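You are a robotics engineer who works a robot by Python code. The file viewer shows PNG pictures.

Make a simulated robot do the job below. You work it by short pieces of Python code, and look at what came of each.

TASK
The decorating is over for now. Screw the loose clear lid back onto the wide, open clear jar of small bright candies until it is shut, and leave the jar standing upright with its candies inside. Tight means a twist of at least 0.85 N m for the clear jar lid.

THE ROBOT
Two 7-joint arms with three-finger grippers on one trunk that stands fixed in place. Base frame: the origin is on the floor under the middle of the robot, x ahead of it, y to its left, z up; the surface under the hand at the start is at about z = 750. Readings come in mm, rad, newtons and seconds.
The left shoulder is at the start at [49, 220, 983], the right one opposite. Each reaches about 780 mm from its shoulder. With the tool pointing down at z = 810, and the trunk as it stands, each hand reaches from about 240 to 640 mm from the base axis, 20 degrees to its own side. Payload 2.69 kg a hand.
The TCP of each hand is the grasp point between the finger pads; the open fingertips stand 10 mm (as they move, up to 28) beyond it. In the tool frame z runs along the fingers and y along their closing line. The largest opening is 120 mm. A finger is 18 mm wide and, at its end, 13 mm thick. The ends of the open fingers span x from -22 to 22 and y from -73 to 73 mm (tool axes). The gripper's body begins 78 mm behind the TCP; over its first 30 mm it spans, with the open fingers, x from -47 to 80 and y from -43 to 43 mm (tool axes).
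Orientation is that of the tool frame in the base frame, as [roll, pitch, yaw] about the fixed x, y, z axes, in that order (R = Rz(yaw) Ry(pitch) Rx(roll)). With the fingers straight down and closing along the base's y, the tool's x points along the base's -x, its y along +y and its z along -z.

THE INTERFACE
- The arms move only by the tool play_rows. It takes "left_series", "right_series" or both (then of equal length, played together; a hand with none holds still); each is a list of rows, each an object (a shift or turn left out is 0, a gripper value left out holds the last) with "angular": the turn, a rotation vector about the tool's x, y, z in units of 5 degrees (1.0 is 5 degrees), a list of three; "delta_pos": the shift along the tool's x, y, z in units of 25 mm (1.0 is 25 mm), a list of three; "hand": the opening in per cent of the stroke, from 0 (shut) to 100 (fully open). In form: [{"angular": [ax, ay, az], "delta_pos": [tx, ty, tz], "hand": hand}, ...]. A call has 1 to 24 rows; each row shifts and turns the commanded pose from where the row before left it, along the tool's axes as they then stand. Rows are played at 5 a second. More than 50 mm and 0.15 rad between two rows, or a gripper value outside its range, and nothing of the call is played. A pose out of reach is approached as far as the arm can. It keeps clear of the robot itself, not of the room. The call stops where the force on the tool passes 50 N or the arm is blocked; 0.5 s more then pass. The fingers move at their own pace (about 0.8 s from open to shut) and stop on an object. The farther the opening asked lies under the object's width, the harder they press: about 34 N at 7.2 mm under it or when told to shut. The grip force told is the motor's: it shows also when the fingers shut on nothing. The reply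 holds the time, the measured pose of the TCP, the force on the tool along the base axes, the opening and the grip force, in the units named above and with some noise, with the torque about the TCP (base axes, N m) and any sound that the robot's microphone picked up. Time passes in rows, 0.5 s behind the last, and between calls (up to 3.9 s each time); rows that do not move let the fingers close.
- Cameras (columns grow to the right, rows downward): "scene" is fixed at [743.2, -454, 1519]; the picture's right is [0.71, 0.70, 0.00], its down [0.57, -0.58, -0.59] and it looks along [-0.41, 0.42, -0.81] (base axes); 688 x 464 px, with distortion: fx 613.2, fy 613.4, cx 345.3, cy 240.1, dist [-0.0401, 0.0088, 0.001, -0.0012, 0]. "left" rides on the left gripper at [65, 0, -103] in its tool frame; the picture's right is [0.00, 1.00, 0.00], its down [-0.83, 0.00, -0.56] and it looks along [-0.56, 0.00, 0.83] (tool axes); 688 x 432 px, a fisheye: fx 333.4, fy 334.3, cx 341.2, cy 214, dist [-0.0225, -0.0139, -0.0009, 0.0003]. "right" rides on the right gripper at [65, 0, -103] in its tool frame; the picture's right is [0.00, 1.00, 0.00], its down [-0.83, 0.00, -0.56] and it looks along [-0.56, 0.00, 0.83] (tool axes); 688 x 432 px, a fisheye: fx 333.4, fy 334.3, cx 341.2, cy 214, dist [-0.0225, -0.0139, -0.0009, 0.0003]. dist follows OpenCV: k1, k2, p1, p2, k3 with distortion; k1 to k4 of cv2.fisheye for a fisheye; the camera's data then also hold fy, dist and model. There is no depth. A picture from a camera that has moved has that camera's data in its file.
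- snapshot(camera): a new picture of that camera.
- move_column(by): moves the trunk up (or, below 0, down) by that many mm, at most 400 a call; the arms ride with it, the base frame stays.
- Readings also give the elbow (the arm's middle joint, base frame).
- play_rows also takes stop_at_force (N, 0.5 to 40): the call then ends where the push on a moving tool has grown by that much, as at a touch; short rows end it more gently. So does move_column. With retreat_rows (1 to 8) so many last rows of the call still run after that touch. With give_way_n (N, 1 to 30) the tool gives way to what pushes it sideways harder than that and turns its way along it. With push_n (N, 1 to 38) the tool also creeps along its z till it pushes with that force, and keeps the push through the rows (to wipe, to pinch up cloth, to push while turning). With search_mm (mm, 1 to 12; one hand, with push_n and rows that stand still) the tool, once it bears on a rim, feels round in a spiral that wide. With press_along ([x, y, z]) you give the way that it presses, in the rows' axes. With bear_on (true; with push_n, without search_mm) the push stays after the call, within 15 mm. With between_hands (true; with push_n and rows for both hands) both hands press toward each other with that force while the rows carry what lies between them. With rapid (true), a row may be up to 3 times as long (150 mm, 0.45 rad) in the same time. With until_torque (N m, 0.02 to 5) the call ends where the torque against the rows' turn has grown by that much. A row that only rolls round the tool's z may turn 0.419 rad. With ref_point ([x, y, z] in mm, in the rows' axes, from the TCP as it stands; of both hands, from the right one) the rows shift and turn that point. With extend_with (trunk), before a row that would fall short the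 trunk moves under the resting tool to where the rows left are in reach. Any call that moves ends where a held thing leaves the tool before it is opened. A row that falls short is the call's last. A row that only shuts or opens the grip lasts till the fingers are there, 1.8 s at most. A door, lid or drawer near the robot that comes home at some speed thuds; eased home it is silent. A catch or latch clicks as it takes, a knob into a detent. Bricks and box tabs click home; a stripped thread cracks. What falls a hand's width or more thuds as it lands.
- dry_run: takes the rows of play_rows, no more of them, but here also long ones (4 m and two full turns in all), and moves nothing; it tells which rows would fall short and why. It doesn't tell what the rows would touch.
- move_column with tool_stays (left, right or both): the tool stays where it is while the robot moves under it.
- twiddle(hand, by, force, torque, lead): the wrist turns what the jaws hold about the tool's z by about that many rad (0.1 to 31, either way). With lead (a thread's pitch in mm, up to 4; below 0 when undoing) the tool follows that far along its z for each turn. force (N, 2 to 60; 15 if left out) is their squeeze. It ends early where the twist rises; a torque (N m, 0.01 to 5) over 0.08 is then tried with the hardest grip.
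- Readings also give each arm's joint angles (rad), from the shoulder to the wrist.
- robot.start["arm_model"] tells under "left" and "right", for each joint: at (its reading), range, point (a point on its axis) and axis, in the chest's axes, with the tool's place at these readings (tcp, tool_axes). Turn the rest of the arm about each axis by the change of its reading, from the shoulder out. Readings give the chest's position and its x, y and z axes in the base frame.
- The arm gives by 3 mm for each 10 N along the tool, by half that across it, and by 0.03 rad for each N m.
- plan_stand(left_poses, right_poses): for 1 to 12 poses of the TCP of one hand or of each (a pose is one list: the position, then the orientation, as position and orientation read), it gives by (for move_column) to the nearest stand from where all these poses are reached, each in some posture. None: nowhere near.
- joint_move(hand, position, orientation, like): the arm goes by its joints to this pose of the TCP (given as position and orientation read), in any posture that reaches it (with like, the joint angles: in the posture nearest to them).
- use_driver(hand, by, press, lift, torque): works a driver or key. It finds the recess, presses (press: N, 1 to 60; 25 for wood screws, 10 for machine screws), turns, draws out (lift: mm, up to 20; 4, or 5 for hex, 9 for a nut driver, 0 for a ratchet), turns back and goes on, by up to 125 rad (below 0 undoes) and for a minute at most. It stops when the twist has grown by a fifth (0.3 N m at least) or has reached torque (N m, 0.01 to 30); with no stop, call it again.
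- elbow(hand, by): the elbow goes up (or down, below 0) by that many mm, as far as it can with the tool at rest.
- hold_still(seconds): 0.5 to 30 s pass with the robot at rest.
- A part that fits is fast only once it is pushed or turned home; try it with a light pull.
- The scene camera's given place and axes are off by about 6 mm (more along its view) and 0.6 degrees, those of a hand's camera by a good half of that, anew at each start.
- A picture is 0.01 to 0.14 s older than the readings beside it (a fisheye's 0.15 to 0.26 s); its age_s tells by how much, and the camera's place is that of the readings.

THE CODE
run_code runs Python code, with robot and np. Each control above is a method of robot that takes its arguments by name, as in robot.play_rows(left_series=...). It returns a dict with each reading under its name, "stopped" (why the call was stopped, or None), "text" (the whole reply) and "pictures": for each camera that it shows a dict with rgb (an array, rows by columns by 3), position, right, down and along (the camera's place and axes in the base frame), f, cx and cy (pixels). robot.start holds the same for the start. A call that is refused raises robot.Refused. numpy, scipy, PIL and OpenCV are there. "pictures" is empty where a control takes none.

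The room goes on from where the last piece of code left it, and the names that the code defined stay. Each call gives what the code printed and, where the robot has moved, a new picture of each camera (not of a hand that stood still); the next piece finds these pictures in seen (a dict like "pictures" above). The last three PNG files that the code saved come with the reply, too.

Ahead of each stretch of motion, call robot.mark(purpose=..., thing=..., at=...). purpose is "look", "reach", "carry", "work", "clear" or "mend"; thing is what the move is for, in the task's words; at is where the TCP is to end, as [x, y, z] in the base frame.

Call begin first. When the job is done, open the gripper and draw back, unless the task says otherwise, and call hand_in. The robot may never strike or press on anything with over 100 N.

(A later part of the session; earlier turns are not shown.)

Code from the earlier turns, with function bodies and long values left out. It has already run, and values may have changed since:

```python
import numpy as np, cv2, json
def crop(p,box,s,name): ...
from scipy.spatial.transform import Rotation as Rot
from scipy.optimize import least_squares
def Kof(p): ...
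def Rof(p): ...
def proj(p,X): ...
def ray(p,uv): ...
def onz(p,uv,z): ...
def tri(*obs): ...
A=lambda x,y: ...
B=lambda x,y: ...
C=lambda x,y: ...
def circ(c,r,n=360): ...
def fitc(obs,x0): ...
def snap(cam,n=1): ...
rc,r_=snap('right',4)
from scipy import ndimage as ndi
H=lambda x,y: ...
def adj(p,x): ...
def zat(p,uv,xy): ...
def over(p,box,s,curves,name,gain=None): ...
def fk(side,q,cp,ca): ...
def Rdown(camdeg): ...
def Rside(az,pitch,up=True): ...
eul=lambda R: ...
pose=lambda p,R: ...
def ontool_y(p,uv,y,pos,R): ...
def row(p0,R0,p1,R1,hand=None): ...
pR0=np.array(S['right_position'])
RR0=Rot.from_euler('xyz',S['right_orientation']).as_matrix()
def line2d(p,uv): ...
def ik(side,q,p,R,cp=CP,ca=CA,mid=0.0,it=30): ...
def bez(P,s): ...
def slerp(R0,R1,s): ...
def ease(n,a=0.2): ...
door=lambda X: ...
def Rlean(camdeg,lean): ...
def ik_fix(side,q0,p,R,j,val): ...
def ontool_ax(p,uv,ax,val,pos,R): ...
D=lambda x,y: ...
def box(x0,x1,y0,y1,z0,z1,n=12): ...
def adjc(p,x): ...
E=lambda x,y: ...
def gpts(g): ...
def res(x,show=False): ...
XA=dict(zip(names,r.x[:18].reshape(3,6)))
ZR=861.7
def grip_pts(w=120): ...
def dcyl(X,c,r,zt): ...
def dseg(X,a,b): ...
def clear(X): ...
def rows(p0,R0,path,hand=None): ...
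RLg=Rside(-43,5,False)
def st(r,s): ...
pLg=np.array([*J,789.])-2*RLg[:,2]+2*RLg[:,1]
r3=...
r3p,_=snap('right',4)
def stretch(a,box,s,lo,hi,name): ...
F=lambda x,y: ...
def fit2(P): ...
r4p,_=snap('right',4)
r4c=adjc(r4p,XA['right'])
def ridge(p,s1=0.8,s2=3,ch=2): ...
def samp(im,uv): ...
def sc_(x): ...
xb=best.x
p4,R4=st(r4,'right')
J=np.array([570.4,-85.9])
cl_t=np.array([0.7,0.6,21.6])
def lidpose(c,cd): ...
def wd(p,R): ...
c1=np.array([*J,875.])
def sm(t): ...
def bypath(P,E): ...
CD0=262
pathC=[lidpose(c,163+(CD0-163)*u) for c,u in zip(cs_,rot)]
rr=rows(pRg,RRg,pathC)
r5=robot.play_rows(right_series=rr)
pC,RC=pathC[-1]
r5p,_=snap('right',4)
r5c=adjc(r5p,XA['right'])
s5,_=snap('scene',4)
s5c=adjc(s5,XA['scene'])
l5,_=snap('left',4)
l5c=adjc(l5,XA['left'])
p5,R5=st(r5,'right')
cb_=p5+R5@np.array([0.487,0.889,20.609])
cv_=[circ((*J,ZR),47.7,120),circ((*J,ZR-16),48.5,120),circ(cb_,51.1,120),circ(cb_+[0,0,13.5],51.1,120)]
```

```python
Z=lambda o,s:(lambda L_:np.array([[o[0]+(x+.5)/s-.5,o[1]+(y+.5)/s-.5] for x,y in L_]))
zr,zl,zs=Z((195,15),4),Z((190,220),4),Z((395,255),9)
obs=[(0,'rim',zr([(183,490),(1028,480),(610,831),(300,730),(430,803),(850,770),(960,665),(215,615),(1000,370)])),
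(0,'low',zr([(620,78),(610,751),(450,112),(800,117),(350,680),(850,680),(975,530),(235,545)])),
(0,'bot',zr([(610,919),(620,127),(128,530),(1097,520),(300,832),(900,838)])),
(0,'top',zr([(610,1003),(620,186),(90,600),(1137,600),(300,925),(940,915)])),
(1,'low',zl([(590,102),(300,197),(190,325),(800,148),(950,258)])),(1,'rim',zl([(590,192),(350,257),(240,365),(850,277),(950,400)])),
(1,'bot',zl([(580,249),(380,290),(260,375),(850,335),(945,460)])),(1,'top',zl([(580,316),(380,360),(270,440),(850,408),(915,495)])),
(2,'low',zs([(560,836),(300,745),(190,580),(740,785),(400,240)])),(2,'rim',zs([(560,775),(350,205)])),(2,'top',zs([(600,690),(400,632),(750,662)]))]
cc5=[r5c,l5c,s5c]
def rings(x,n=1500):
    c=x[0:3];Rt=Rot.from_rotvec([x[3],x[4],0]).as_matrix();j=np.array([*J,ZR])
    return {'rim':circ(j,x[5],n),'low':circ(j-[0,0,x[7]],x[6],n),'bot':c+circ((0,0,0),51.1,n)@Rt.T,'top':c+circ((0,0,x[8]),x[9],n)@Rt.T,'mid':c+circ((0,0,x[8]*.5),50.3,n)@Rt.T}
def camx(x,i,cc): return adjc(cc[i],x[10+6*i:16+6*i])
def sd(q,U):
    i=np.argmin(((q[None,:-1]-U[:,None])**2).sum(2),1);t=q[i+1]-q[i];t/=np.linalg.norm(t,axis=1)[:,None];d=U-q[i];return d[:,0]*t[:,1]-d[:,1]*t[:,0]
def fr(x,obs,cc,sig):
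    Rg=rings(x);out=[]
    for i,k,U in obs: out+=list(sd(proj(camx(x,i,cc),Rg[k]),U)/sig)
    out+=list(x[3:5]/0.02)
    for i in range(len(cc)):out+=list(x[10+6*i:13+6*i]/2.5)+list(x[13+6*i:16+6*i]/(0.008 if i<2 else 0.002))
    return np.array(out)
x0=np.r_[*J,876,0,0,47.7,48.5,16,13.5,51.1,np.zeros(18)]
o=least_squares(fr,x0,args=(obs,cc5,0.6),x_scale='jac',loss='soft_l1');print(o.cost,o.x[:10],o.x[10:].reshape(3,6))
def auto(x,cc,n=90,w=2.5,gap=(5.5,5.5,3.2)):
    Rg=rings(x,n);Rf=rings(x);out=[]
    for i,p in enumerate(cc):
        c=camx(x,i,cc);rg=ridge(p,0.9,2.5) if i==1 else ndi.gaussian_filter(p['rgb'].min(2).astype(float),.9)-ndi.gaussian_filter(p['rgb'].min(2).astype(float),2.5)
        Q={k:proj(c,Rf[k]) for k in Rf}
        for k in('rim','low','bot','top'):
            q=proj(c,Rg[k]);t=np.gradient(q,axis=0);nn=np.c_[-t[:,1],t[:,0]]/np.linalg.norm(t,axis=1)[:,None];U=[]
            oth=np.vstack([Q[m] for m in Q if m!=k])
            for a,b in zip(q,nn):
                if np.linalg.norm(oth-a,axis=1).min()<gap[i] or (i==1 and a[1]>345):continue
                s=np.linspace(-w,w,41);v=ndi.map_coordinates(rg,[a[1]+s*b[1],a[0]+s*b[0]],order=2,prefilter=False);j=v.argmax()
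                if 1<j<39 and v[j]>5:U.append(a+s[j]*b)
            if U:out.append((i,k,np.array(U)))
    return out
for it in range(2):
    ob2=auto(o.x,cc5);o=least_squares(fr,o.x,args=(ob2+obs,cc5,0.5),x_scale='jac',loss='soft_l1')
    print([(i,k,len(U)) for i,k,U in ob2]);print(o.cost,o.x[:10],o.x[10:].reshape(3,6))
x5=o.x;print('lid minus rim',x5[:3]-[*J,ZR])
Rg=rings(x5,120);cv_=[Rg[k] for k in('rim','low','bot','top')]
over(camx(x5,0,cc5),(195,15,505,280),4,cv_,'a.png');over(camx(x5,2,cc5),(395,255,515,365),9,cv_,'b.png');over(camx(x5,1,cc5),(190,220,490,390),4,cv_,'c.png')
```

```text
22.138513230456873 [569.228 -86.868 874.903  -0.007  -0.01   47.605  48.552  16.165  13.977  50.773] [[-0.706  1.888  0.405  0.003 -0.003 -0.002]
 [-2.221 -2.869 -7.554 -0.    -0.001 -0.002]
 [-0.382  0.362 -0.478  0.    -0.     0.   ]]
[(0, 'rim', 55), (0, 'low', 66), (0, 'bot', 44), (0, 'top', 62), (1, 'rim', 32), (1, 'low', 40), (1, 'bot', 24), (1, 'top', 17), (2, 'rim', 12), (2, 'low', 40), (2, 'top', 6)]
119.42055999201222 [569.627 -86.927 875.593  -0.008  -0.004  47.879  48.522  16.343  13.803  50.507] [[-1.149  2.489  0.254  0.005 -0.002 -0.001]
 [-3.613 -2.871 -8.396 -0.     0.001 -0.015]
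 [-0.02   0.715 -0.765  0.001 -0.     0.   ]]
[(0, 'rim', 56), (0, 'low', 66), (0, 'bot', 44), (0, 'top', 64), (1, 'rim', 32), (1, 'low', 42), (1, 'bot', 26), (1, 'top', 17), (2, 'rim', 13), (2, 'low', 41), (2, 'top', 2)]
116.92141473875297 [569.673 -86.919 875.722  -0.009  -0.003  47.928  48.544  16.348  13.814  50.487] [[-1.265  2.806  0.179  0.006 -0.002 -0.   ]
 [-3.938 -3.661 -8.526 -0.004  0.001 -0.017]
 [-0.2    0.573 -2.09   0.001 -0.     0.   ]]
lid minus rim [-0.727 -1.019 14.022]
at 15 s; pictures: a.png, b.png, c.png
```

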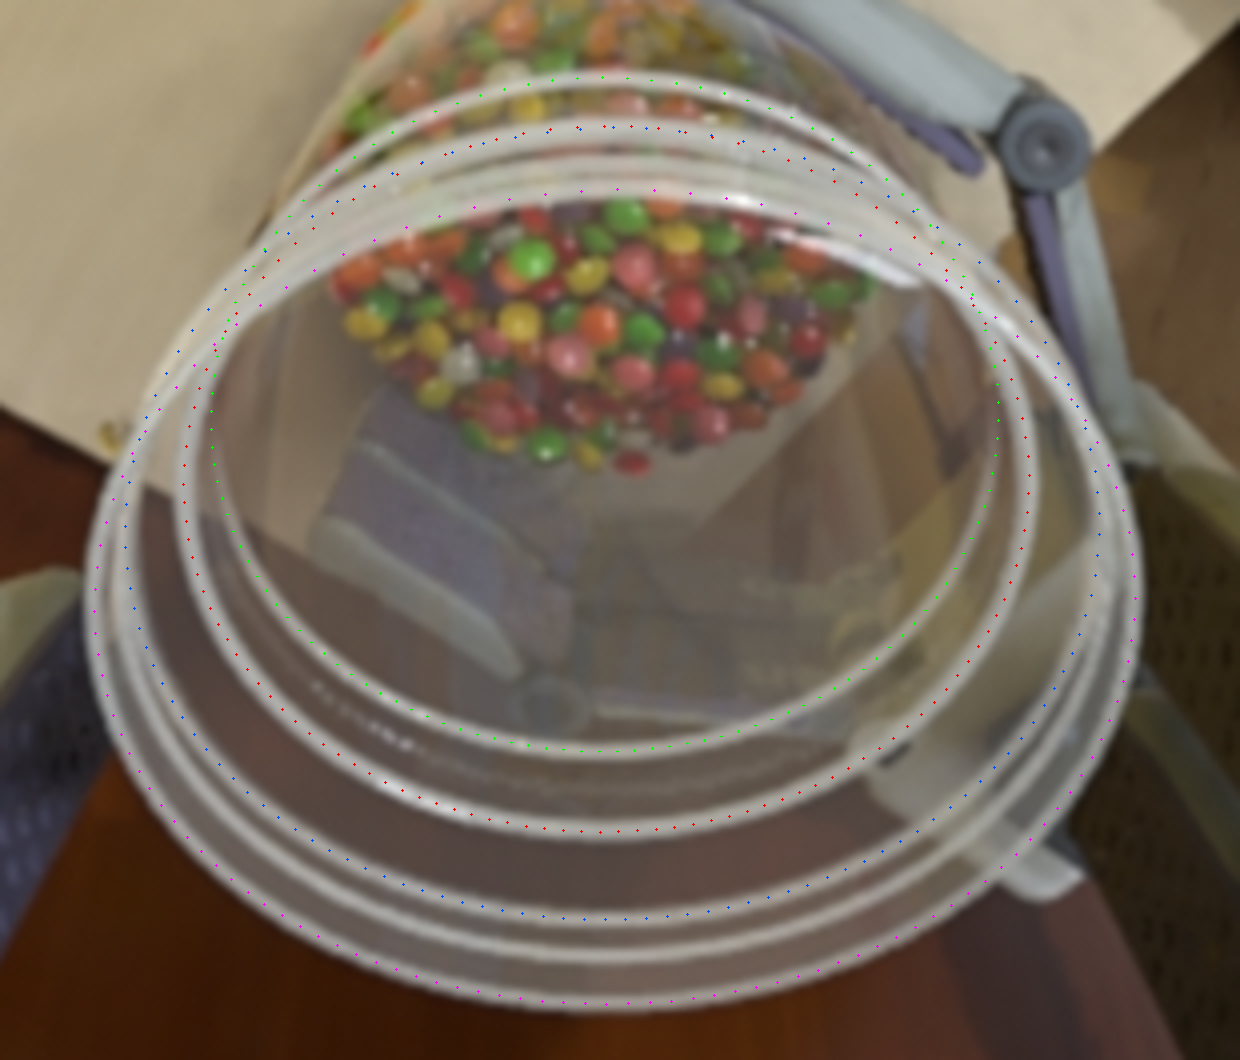

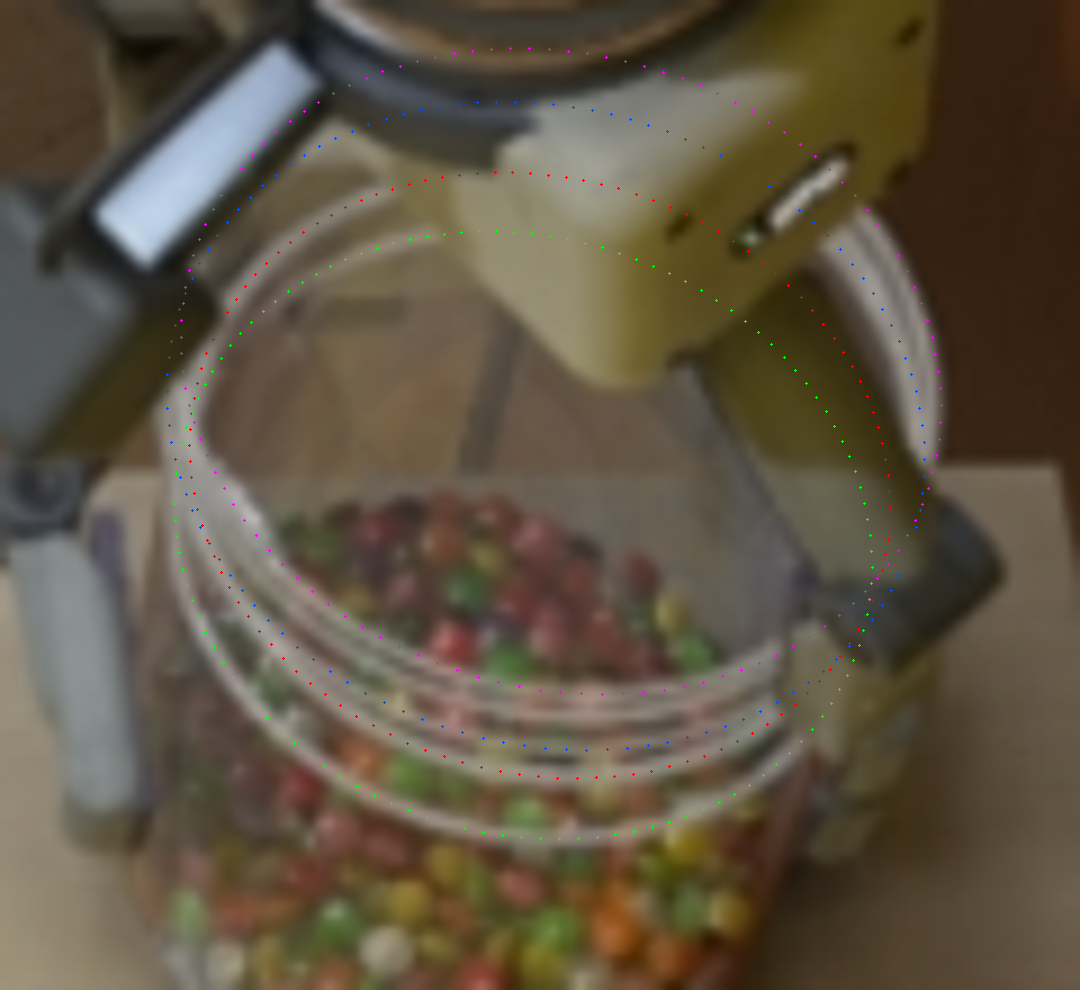

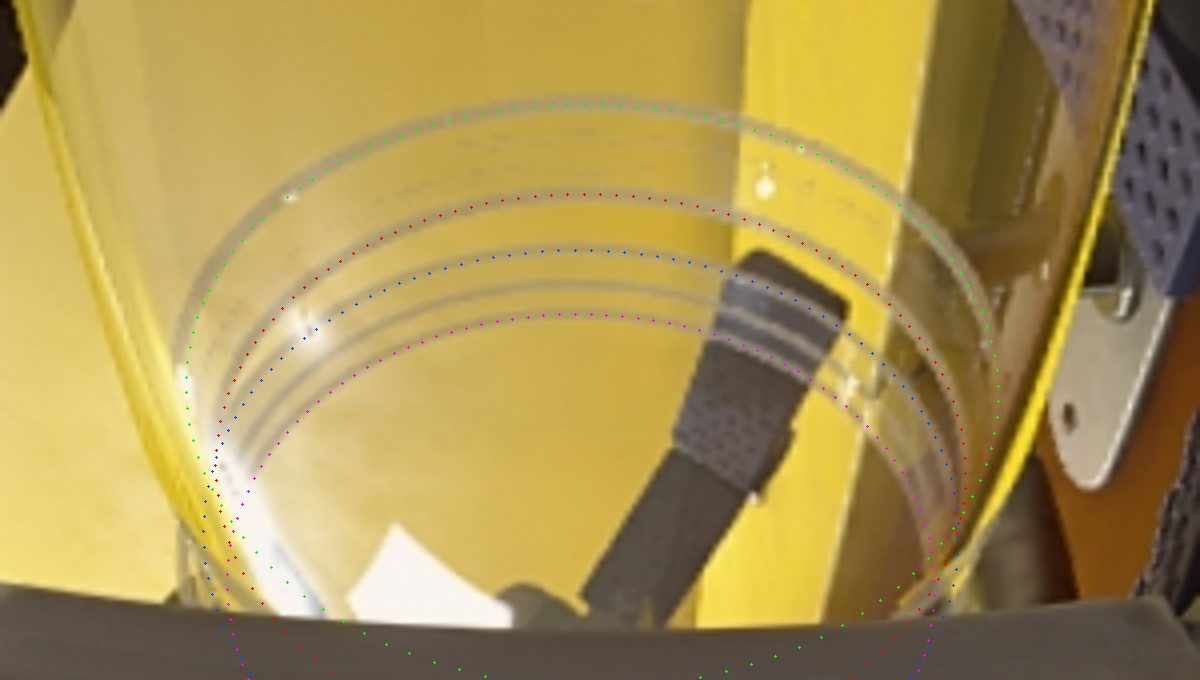

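```python
Rs=Rot.from_rotvec([0.006,0.002,0]).as_matrix()@RC
cS=c1+[0.7,1.0,0]
pathS=[(cS-[0,0,d]-Rs@cl_t,Rs) for d in(4,8,11,13.5,16,18,20,22,24,26)]
rr=rows(pC,RC,pathS)
r6=robot.play_rows(right_series=rr,stop_at_force=6);print(r6['text'])
p6,R6=st(r6,'right');print('lid bottom',p6+R6@cl_t)
```

```text
time_s: 17.5
left_position: [569.0, -84.9, 788.9]
left_orientation: [3.124, 1.481, 2.369]
left_contact_force: [-0.1, -0.4, -0.3]
left_torque: [0.05, -0.03, -0.01]
left_gripper_width: 97.1
left_finger_force: 33.5
left_joint angles: [2.335, -0.166, 0.363, 1.618, -0.485, 1.096, -0.131]
left_elbow: [327.6, 163.4, 1049.2]
right_position: [570.4, -88.2, 875.1]
right_orientation: [3.138, 0.218, -1.715]
right_contact_force: [0.8, -0.1, -0.1]
right_torque: [-0.02, -0.02, 0.0]
right_gripper_width: 103.2
right_finger_force: 33.9
right_joint angles: [2.265, 0.251, 1.456, 0.859, -1.189, -1.545, -0.813]
right_elbow: [325.6, -264.6, 1052.8]
right joints allow a turn about the tool's z of: [4.014, -2.094]
trunk travel left (down, up): [-353.0, 84.0]
chest position: [31.2, -0.4, 991.6]
chest axes: [[0.9041, 0.0, -0.4274], [0.0, 1.0, -0.0001], [0.4274, 0.0, 0.9041]]
stopped in row 10 (right hand): the force on the tool changed by as much as was asked; the commanded pose now lies on the row's line, as far along as the tool got
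lid bottom [570.302 -84.156 853.862]
at 18 s; pictures: scene, right
```

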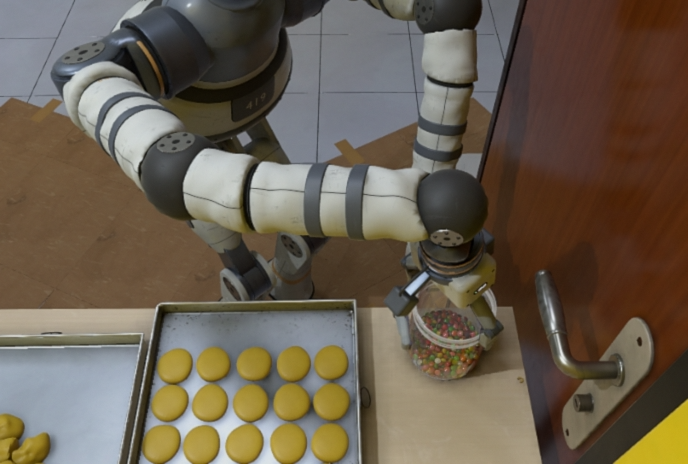

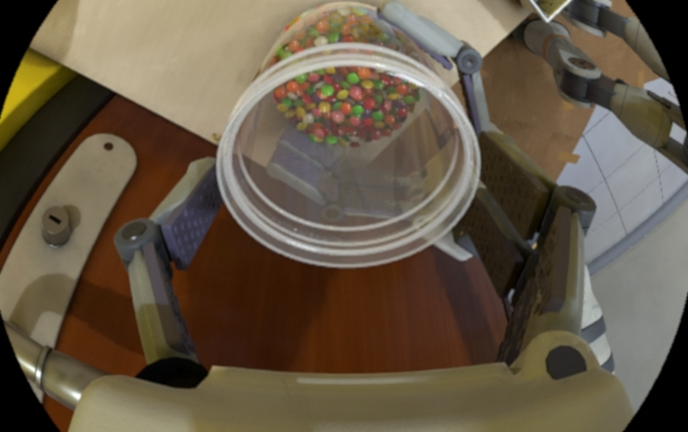

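```python
CP,CA=r6['chest position'],r6['chest axes']
def look(xinit,show=True):
    cc=[adjc(snap(k,3)[0],XA[k]) for k in('right','left','scene')]
    return cc
cc6=look(None)
crop(cc6[0],(195,15,505,280),4,'a.png');crop(cc6[1],(190,220,490,390),4,'c.png');crop(cc6[2],(395,265,515,385),8,'b.png')
```

```text
at 18 s; pictures: a.png, c.png, b.png
```

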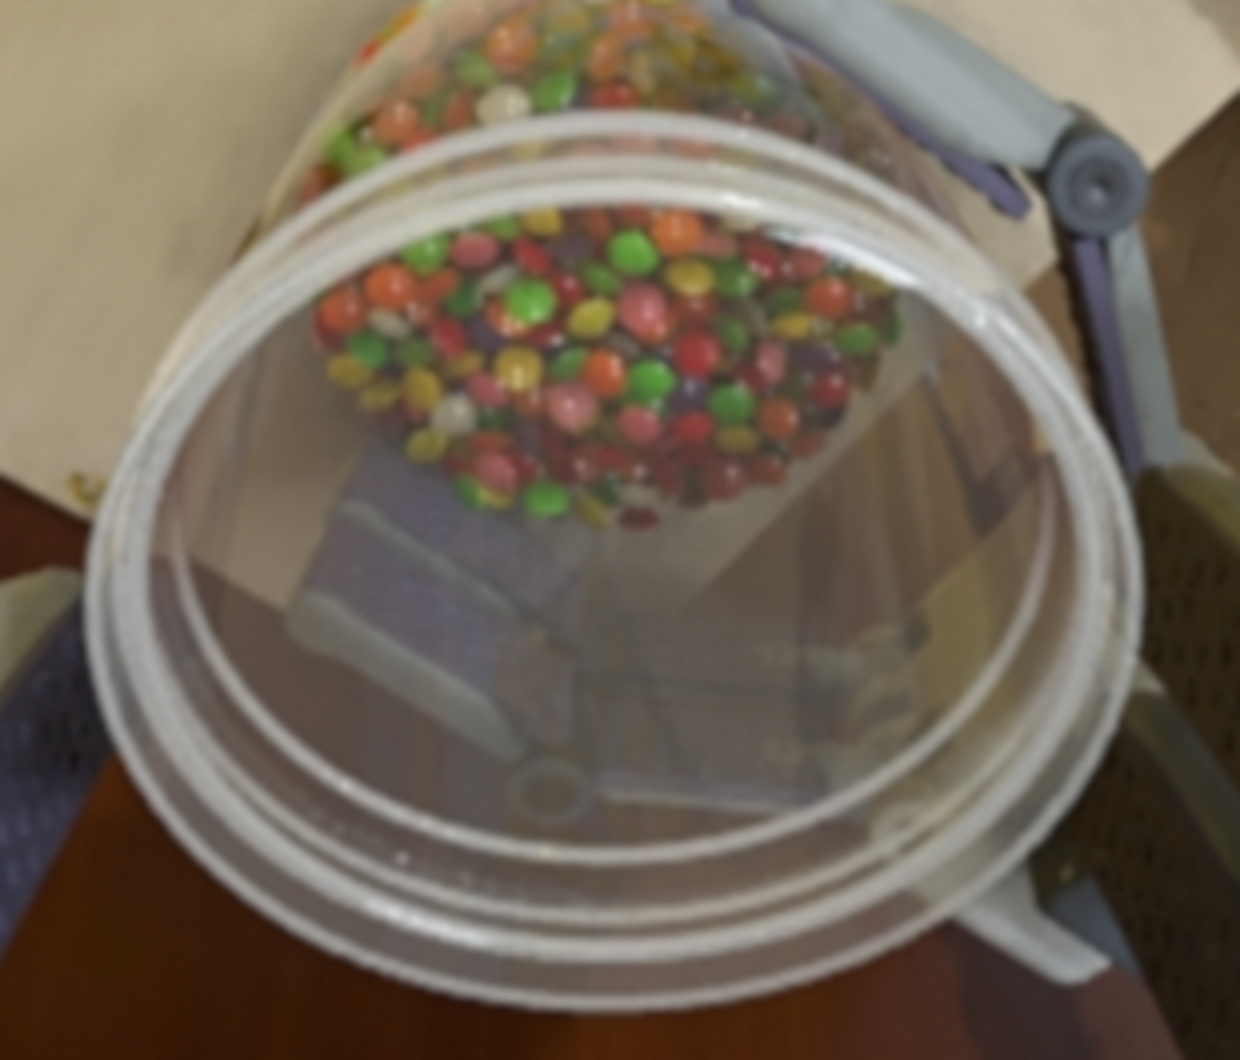

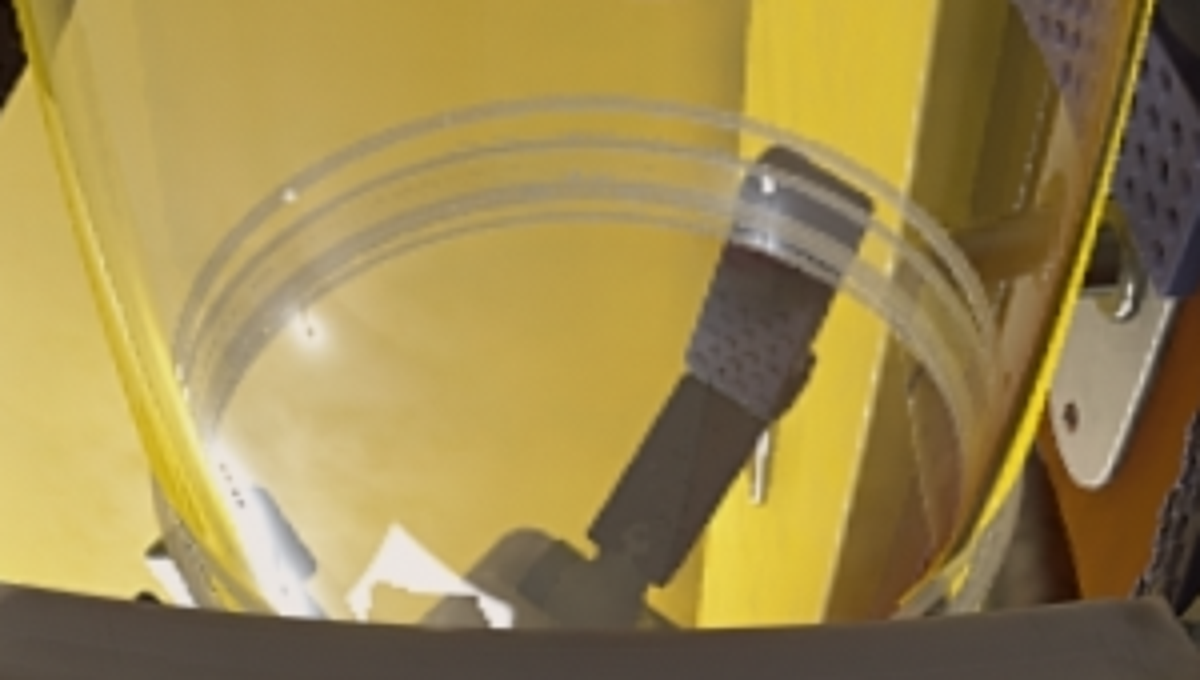

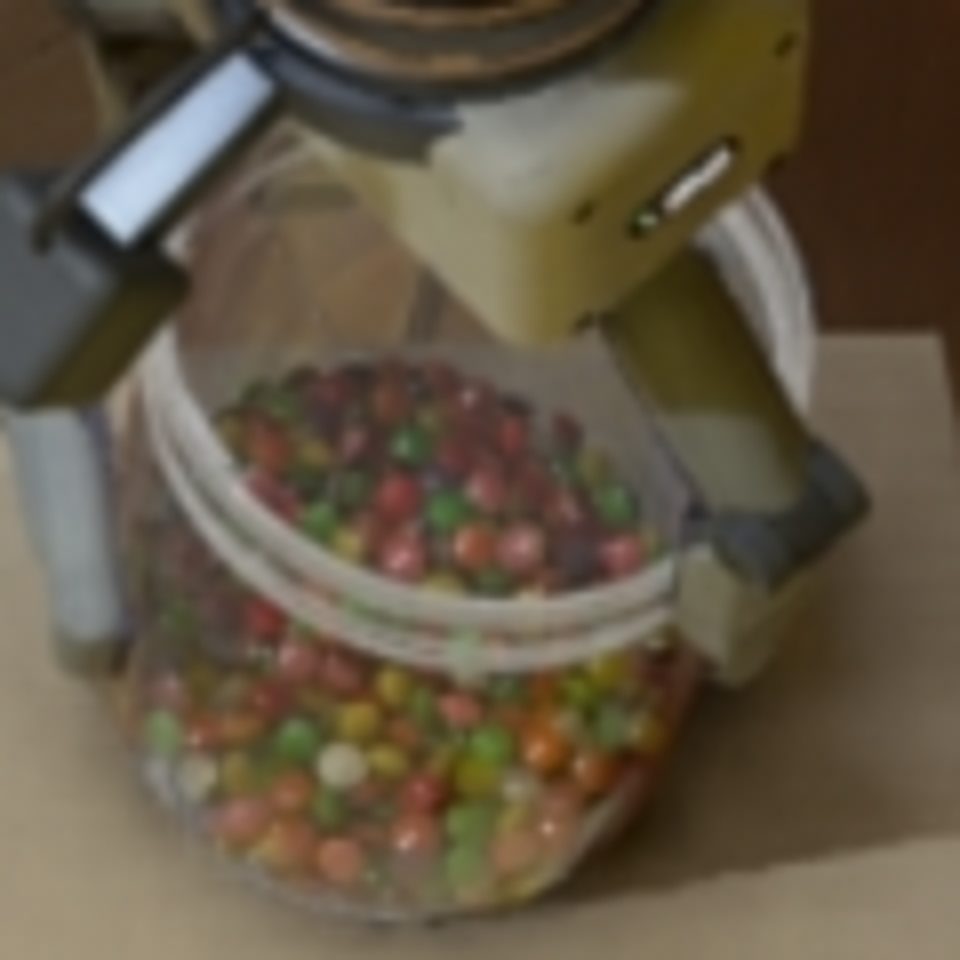

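```python
ax=Rs.T@np.array([0,0,-1.]);print(ax)
ref=np.array([0.5,0.1,22.2])
steps=np.array([4.5]+[8.3]*17+[4.4]);print(steps.sum())
pa=[];c_=p6+Rs@ref
for a in np.cumsum(steps):
    R=Rot.from_rotvec([0,0,-np.radians(a)]).as_matrix()@Rs;pa.append((c_-R@ref,R))
d=robot.dry_run(right_series=rows(p6,Rs,pa));print(d['text'])
GL=pLg+grip_pts(97)@RLg.T
from scipy.spatial import cKDTree
print('to left hand',min(cKDTree(GL).query(p+grip_pts(103)@R.T)[0].min() for p,R in pa))
if d['text'].startswith('every'):
    robot.mark(purpose='work',thing='clear jar lid',at=[float(v) for v in pa[-1][0]])
    r7=robot.play_rows(right_series=[{'delta_pos':[0,0,0],'angular':[float(v) for v in ax*a/5]} for a in steps],ref_point=[float(v) for v in ref],push_n=6,press_along=[float(v) for v in ax],until_torque=0.9)
    print(r7['text']);p7,R7=st(r7,'right');print('lid bottom',p7+R7@cl_t)
```

```text
[ 0.222 -0.003  0.975]
150.00000000000003
every row is in reach
to left hand 18.630865878200552
time_s: 21.9
left_position: [568.2, -83.8, 790.7]
left_orientation: [-3.122, 1.481, 2.407]
left_contact_force: [-0.9, 2.9, 1.1]
left_torque: [-0.05, 0.03, -0.04]
left_gripper_width: 97.1
left_finger_force: 33.9
left_joint angles: [2.335, -0.162, 0.361, 1.621, -0.489, 1.098, -0.127]
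left_elbow: [329.7, 162.1, 1046.9]
right_position: [569.1, -82.9, 874.5]
right_orientation: [3.136, 0.227, 1.957]
right_contact_force: [1.8, -3.8, 4.9]
right_torque: [-0.02, -0.05, 0.1]
right_gripper_width: 103.2
right_finger_force: 33.6
right_joint angles: [2.443, -0.07, 0.918, 0.73, -1.004, -1.55, 1.815]
right_elbow: [320.6, -180.3, 1088.8]
right joints allow a turn about the tool's z of: [1.222, -4.887]
trunk travel left (down, up): [-353.0, 84.0]
chest position: [30.8, -0.5, 991.7]
chest axes: [[0.9043, 0.0, -0.4269], [0.0, 1.0, 0.0001], [0.4269, 0.0, 0.9043]]
lid bottom [571.342 -86.499 853.3  ]
at 22 s; pictures: scene, right
```

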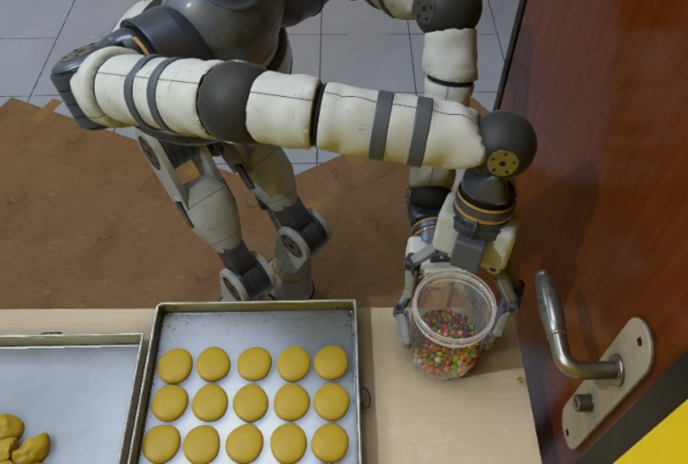

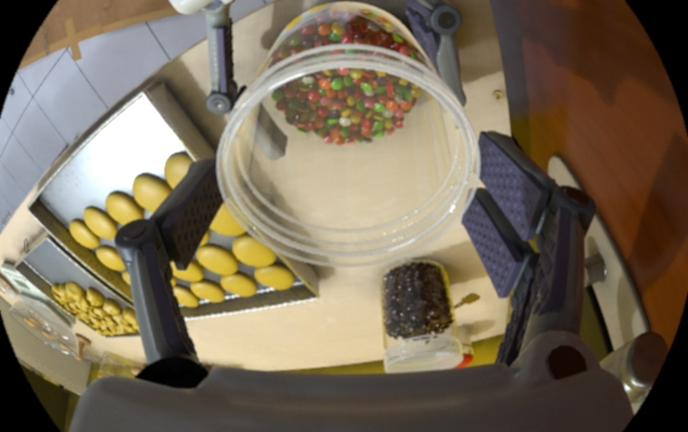

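```python
CP,CA=r7['chest position'],r7['chest axes']
cc7=look(None)
crop(cc7[0],(195,15,505,280),4,'a.png');crop(cc7[1],(190,220,490,390),4,'c.png')
over(cc7[2],(395,255,515,385),8,[circ((*J,853.5+13.8),50.5,120),circ((*J,ZR-16.3),48.5,120)],'b.png')
print(R7.T@(cc7[0]['position']-p7))
```

```text
[  60.638   -1.766 -101.525]
at 22 s; pictures: a.png, c.png, b.png
```

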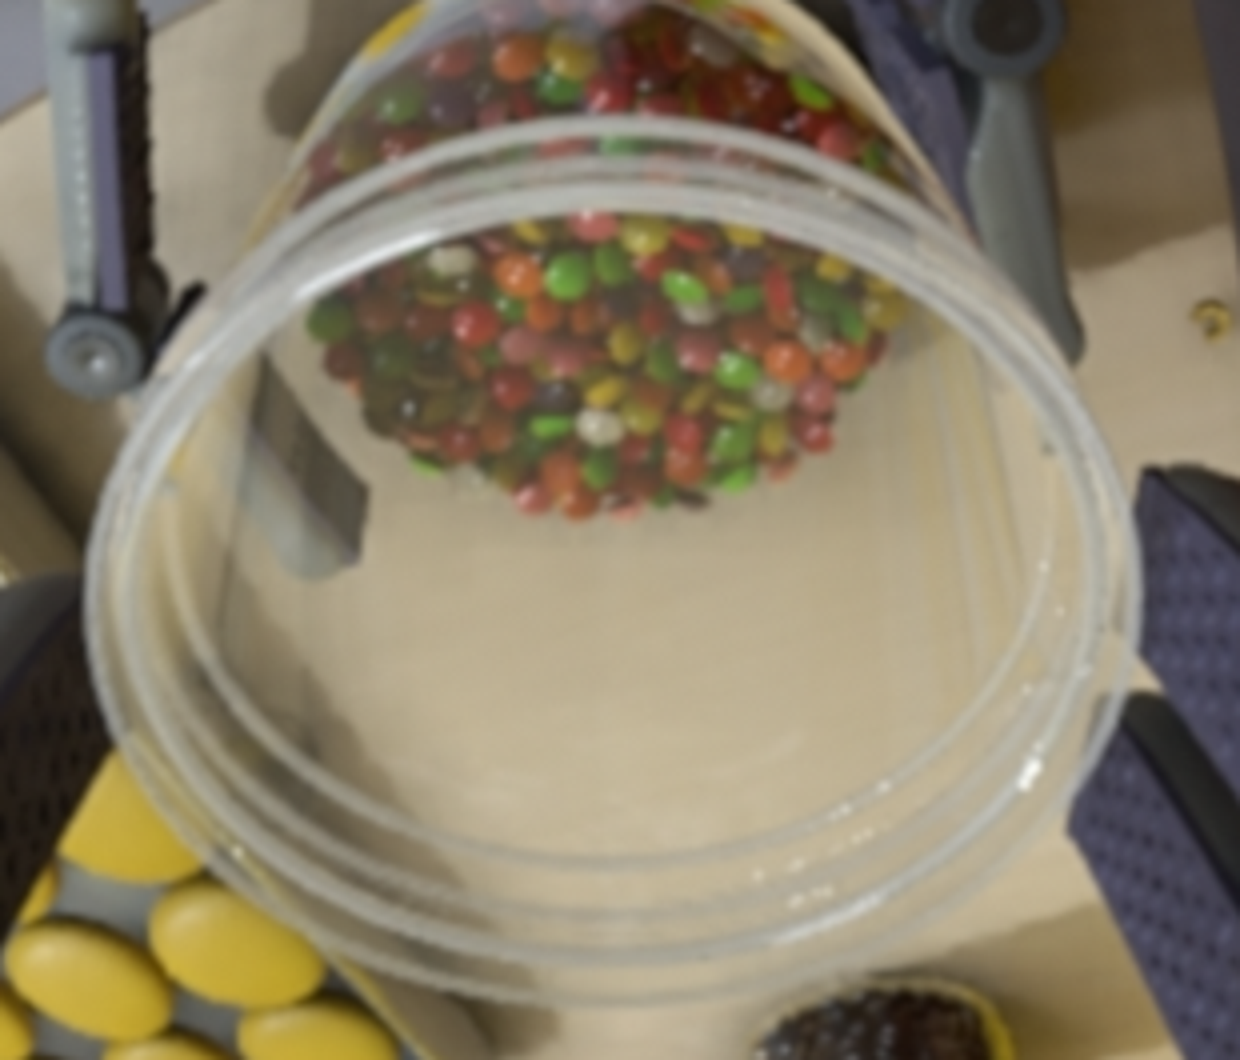

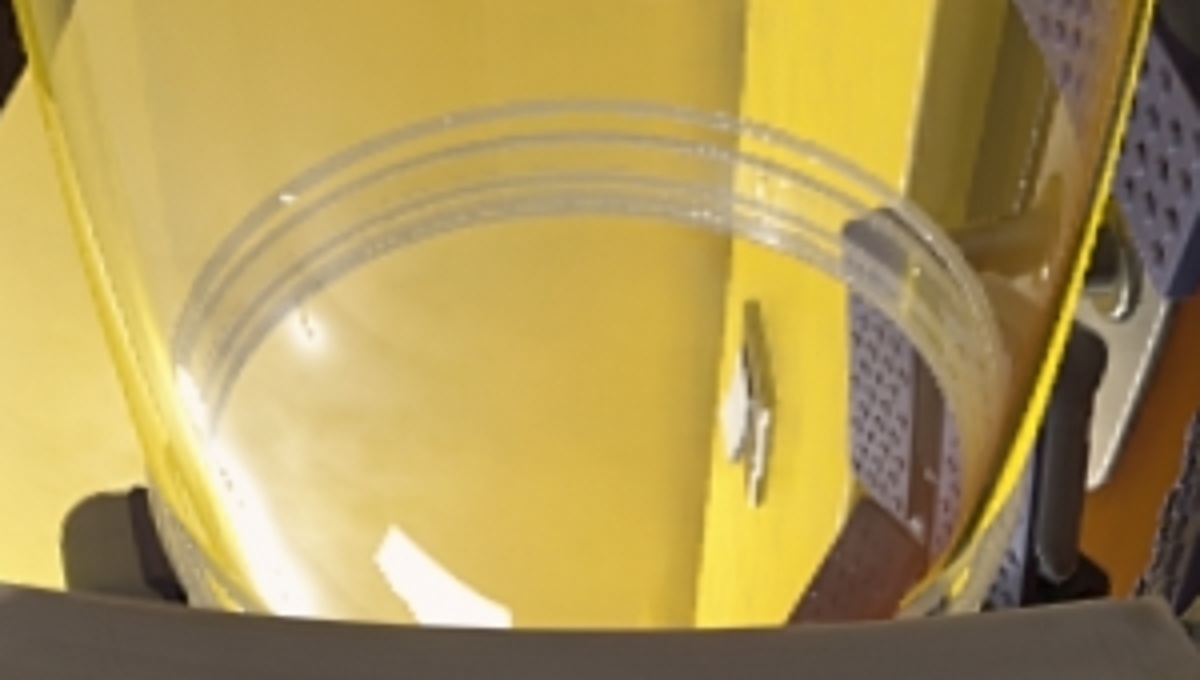

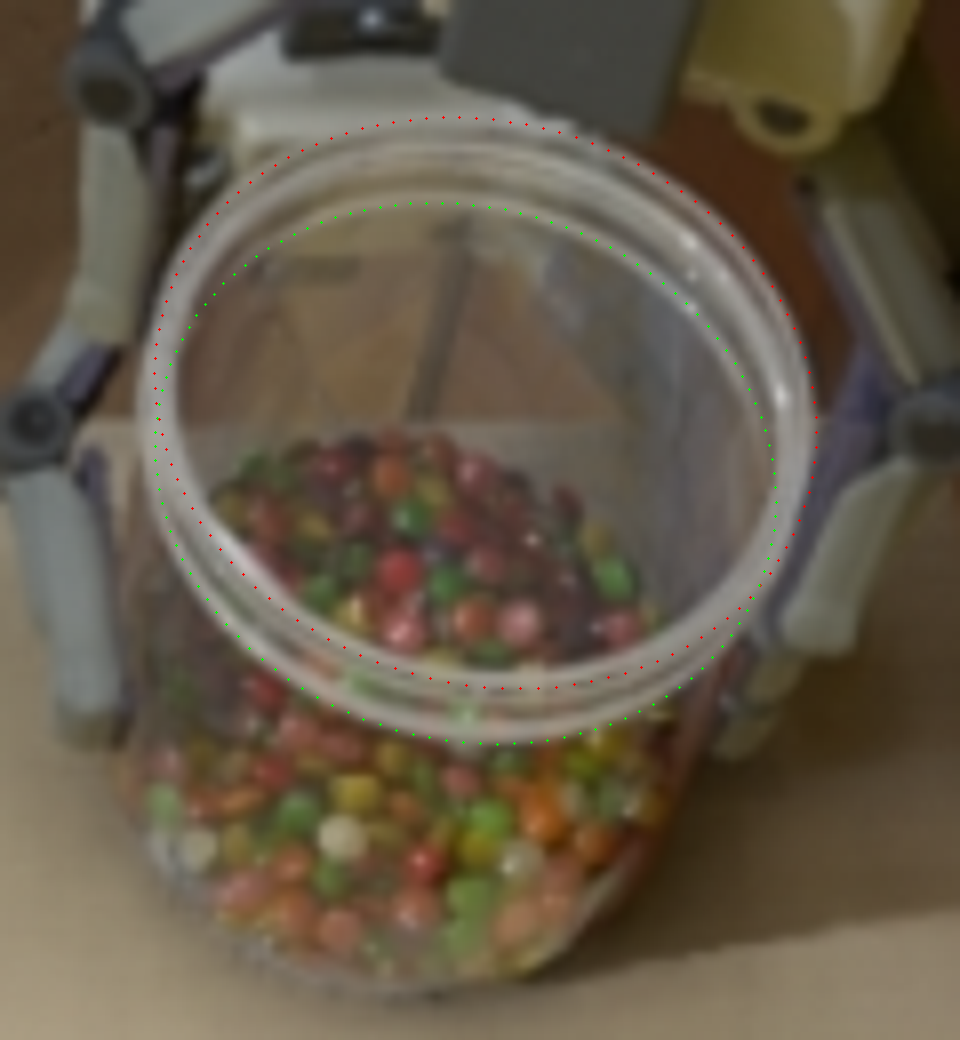

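```python
Rc7=Rot.from_rotvec([0,0,-np.radians(150)]).as_matrix()@Rs
cc_=pathS[-1][0]+Rs@ref;print(cc_)
pc7=np.r_[cc_[:2],0]-Rc7@ref;pc7[2]=p7[2]-1.5;print(pc7,p7)
JA=np.array([571.5,-85.2]);pU=np.array([*JA,868.5])
R_a=Rdown(122)
path=[(pc7,Rc7)]+[(pc7+(pU-pc7)*s,slerp(Rc7,R_a,s)) for s in(.5,1)]
for a in 122+np.cumsum([14,21,22,22,22,22,22,22,20,11,5]):path.append((pU,Rdown(a)))
print(a)
path+=[path[-1]]
rr=rows(pc7,Rc7,path,[96]*(len(path)-1)+[75])
for x in rr:
    x['angular']=[0.0 if abs(v)<1e-9 else v for v in x['angular']];x['delta_pos']=[0.0 if abs(v)<1e-9 else v for v in x['delta_pos']]
print([round(np.linalg.norm(x['angular'])*5,1) for x in rr])
print('handle',[clear(p+grip_pts(115)@R.T)['handle'] for p,R in path],'left',min(cKDTree(GL).query(p+grip_pts(115)@R.T)[0].min() for p,R in path))
d=robot.dry_run(right_series=rr);print(d['text'])
if d['text'].startswith('every'):
    robot.mark(purpose='reach',thing='clear jar lid',at=[float(v) for v in pU])
    r8=robot.play_rows(right_series=rr);print(r8['text'])
```

```text
[571.639 -84.644 848.458]
[569.826 -80.588 873.   ] [569.1 -82.9 874.5]
325
[np.float64(0.0), np.float64(8.1), np.float64(8.1), np.float64(14.0), np.float64(21.0), np.float64(22.0), np.float64(22.0), np.float64(22.0), np.float64(22.0), np.float64(22.0), np.float64(22.0), np.float64(20.0), np.float64(11.0), np.float64(5.0), np.float64(0.0)]
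handle [17, 20, 23, 17, 19, 23, 22, 22, 24, 19, 19, 19, 21, 19, 19] left 17.31412737698406
every row is in reach
time_s: 26.4
left_position: [568.4, -84.2, 789.8]
left_orientation: [3.127, 1.481, 2.375]
left_contact_force: [1.1, 1.5, 0.0]
left_torque: [0.09, 0.09, 0.02]
left_gripper_width: 97.1
left_finger_force: 33.3
left_joint angles: [2.332, -0.166, 0.361, 1.614, -0.483, 1.093, -0.129]
left_elbow: [329.6, 164.3, 1049.2]
right_position: [570.4, -85.8, 867.3]
right_orientation: [3.138, 0.003, -0.611]
right_contact_force: [-0.9, -1.2, 0.3]
right_torque: [-0.06, 0.0, -0.03]
right_gripper_width: 103.6
right_finger_force: 33.4
right_joint angles: [2.292, 0.047, 1.299, 0.642, -1.197, -1.649, -1.96]
right_elbow: [331.5, -204.3, 1057.9]
right joints allow a turn about the tool's z of: [5.061, -1.047]
trunk travel left (down, up): [-353.0, 85.0]
chest position: [30.9, -1.0, 992.1]
chest axes: [[0.9051, 0.0, -0.4253], [0.0, 1.0, 0.0], [0.4253, 0.0, 0.9051]]
at 26 s; pictures: scene, right
```

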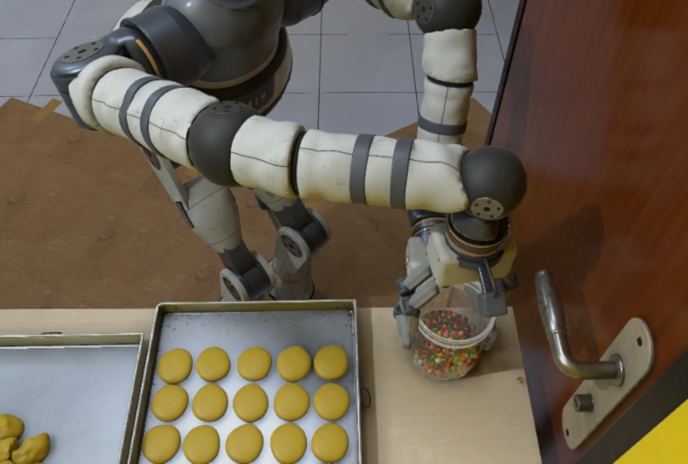

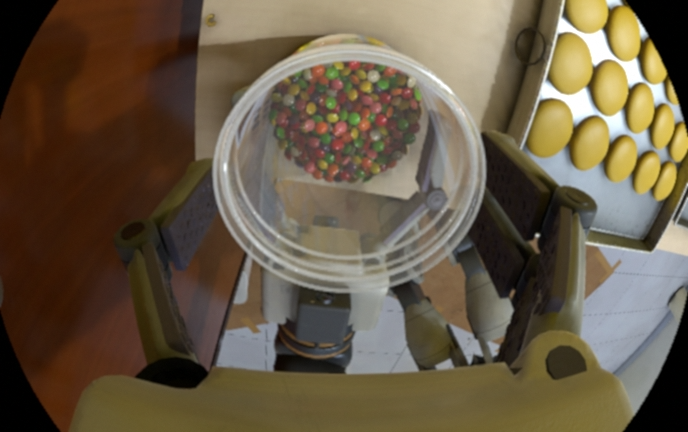

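```python
def roll(steps): return [{'delta_pos':[0,0,0],'angular':[0,0,float(a)/5]} for a in steps]
def brief(r):
    p,R=st(r,'right')
    print(r['time_s'],'camdir',round(np.degrees(np.arctan2(R[1,0],R[0,0]))%360,1),p,'F',r['right_contact_force'],'T',r['right_torque'],'w',r['right_gripper_width'],'| left',r['left_position'],r['left_contact_force'],r['left_torque'],'|',r['stopped'])
robot.mark(purpose='work',thing='clear jar lid',at=[float(v) for v in pU-[0,0,2]])
r9=robot.play_rows(right_series=roll([6,11,13,13,13,13,12,10,8,6]+[5]*14),push_n=4,until_torque=0.35);brief(r9)
if r9['stopped'] is None and abs(r9['right_torque'][2])<0.3:
    r9=robot.play_rows(right_series=roll([5]*12),push_n=4,until_torque=0.3);brief(r9)
print(r9['text'])
```

```text
31.7 camdir 149.8 [569.9 -85.4 867.1] F [2.0, -2.5, 3.2] T [0.05, -0.08, 0.15] w 103.6 | left [568.5, -83.2, 789.0] [-0.4, 1.8, -0.2] [-0.07, -0.01, -0.11] | None
33.1 camdir 134.8 [570.  -85.5 866.9] F [0.4, 0.7, 0.2] T [0.0, -0.01, -0.71] w 103.6 | left [568.5, -83.1, 789.0] [0.0, 0.1, 0.5] [0.06, -0.03, 0.7] | stopped in row 5 (right hand): the torque grew by the amount asked; the commanded pose is now the measured one
time_s: 33.1
left_position: [568.5, -83.1, 789.0]
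left_orientation: [-3.133, 1.479, 2.407]
left_contact_force: [0.0, 0.1, 0.5]
left_torque: [0.06, -0.03, 0.7]
left_gripper_width: 97.1
left_finger_force: 33.6
left_joint angles: [2.335, -0.168, 0.365, 1.623, -0.469, 1.096, -0.136]
left_elbow: [327.9, 160.9, 1048.6]
right_position: [570.0, -85.5, 866.9]
right_orientation: [3.14, 0.001, 2.353]
right_contact_force: [0.4, 0.7, 0.2]
right_torque: [0.0, -0.01, -0.71]
right_gripper_width: 103.6
right_finger_force: 33.5
right_joint angles: [2.423, -0.012, 0.834, 0.665, -0.744, -1.503, 1.276]
right_elbow: [323.2, -193.7, 1082.8]
right joints allow a turn about the tool's z of: [1.92, -4.363]
trunk travel left (down, up): [-354.0, 84.0]
chest position: [30.9, -1.1, 992.0]
chest axes: [[0.905, 0.0, -0.4254], [0.0, 1.0, 0.0001], [0.4254, -0.0001, 0.905]]
stopped in row 5 (right hand): the torque grew by the amount asked; the commanded pose is now the measured one
at 33 s; pictures: scene, right
```

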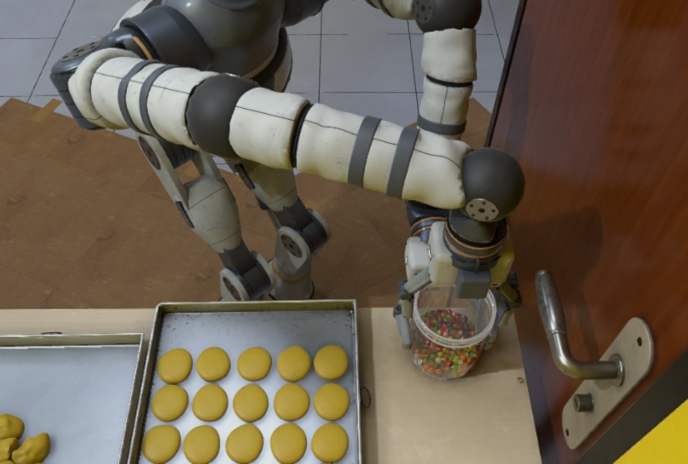

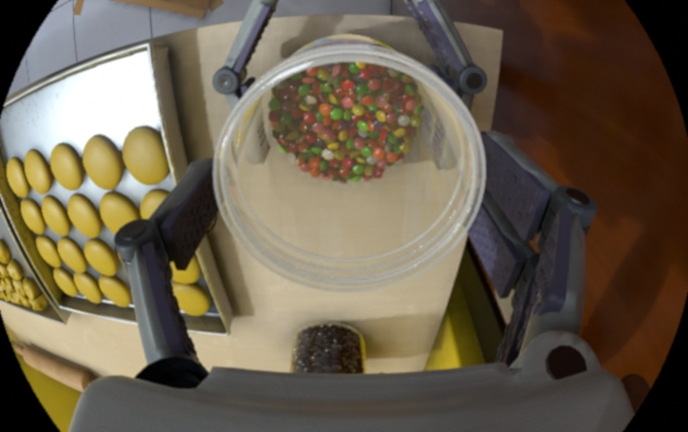

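```python
r10=robot.play_rows(right_series=roll([2,2,1.5,1,0.5]));brief(r10)
```

```text
34.2 camdir 130.9 [569.4 -85.5 867. ] F [-0.5, -1.5, -0.3] T [0.0, 0.0, 0.79] w 103.6 | left [568.0, -83.1, 789.1] [0.5, 1.8, 0.0] [-0.04, 0.05, -0.8] | None
at 34 s; pictures: scene, right
```

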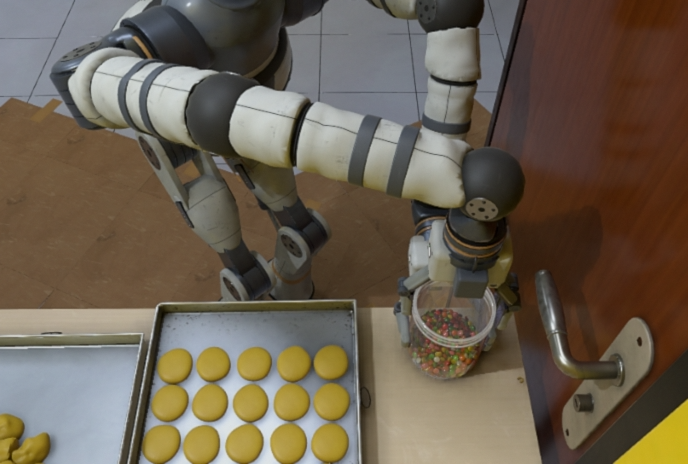

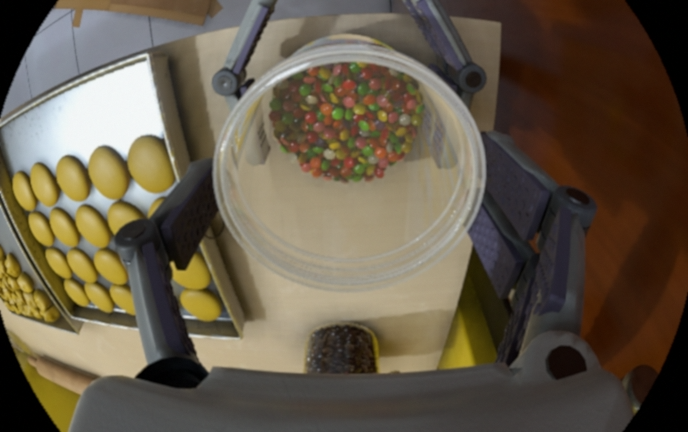

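```python
r11=robot.play_rows(right_series=roll([1,1,0.8]));brief(r11)
T0,T1=0.795,(r11['right_torque'][2]-r11['left_torque'][2])/2
if 0.8<T1<1.05 and r11['stopped'] is None:
    a=min(4.0,(1.17-T1)/max(0.03,(T1-T0)/2.8))
    r11=robot.play_rows(right_series=roll([a/4]*4));brief(r11)
print(r11['text'])
```

```text
35.0 camdir 128.3 [569.4 -85.2 867. ] F [-0.4, -0.9, 0.9] T [0.02, -0.04, 0.89] w 103.6 | left [568.0, -82.9, 789.1] [1.6, 1.8, -0.2] [0.02, 0.05, -0.95] | None
36.1 camdir 124.4 [569.6 -85.4 867. ] F [-2.3, -2.1, 2.7] T [-0.04, 0.01, 1.19] w 103.6 | left [568.1, -82.9, 789.2] [3.5, 0.7, 0.3] [-0.06, 0.09, -1.16] | None
time_s: 36.1
left_position: [568.1, -82.9, 789.2]
left_orientation: [-3.092, 1.478, 2.393]
left_contact_force: [3.5, 0.7, 0.3]
left_torque: [-0.06, 0.09, -1.16]
left_gripper_width: 97.1
left_finger_force: 33.7
left_joint angles: [2.33, -0.148, 0.349, 1.602, -0.564, 1.077, -0.082]
left_elbow: [332.3, 169.5, 1048.9]
right_position: [569.6, -85.4, 867.0]
right_orientation: [-3.139, 0.0, 2.172]
right_contact_force: [-2.3, -2.1, 2.7]
right_torque: [-0.04, 0.01, 1.19]
right_gripper_width: 103.6
right_finger_force: 33.5
right_joint angles: [2.426, -0.024, 0.803, 0.654, -0.712, -1.503, 1.447]
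right_elbow: [323.7, -192.4, 1081.9]
right joints allow a turn about the tool's z of: [1.571, -4.538]
trunk travel left (down, up): [-354.0, 84.0]
chest position: [30.7, -1.0, 992.1]
chest axes: [[0.9052, 0.0, -0.4251], [0.0, 1.0, 0.0], [0.4251, 0.0, 0.9052]]
at 36 s; pictures: scene, right
```

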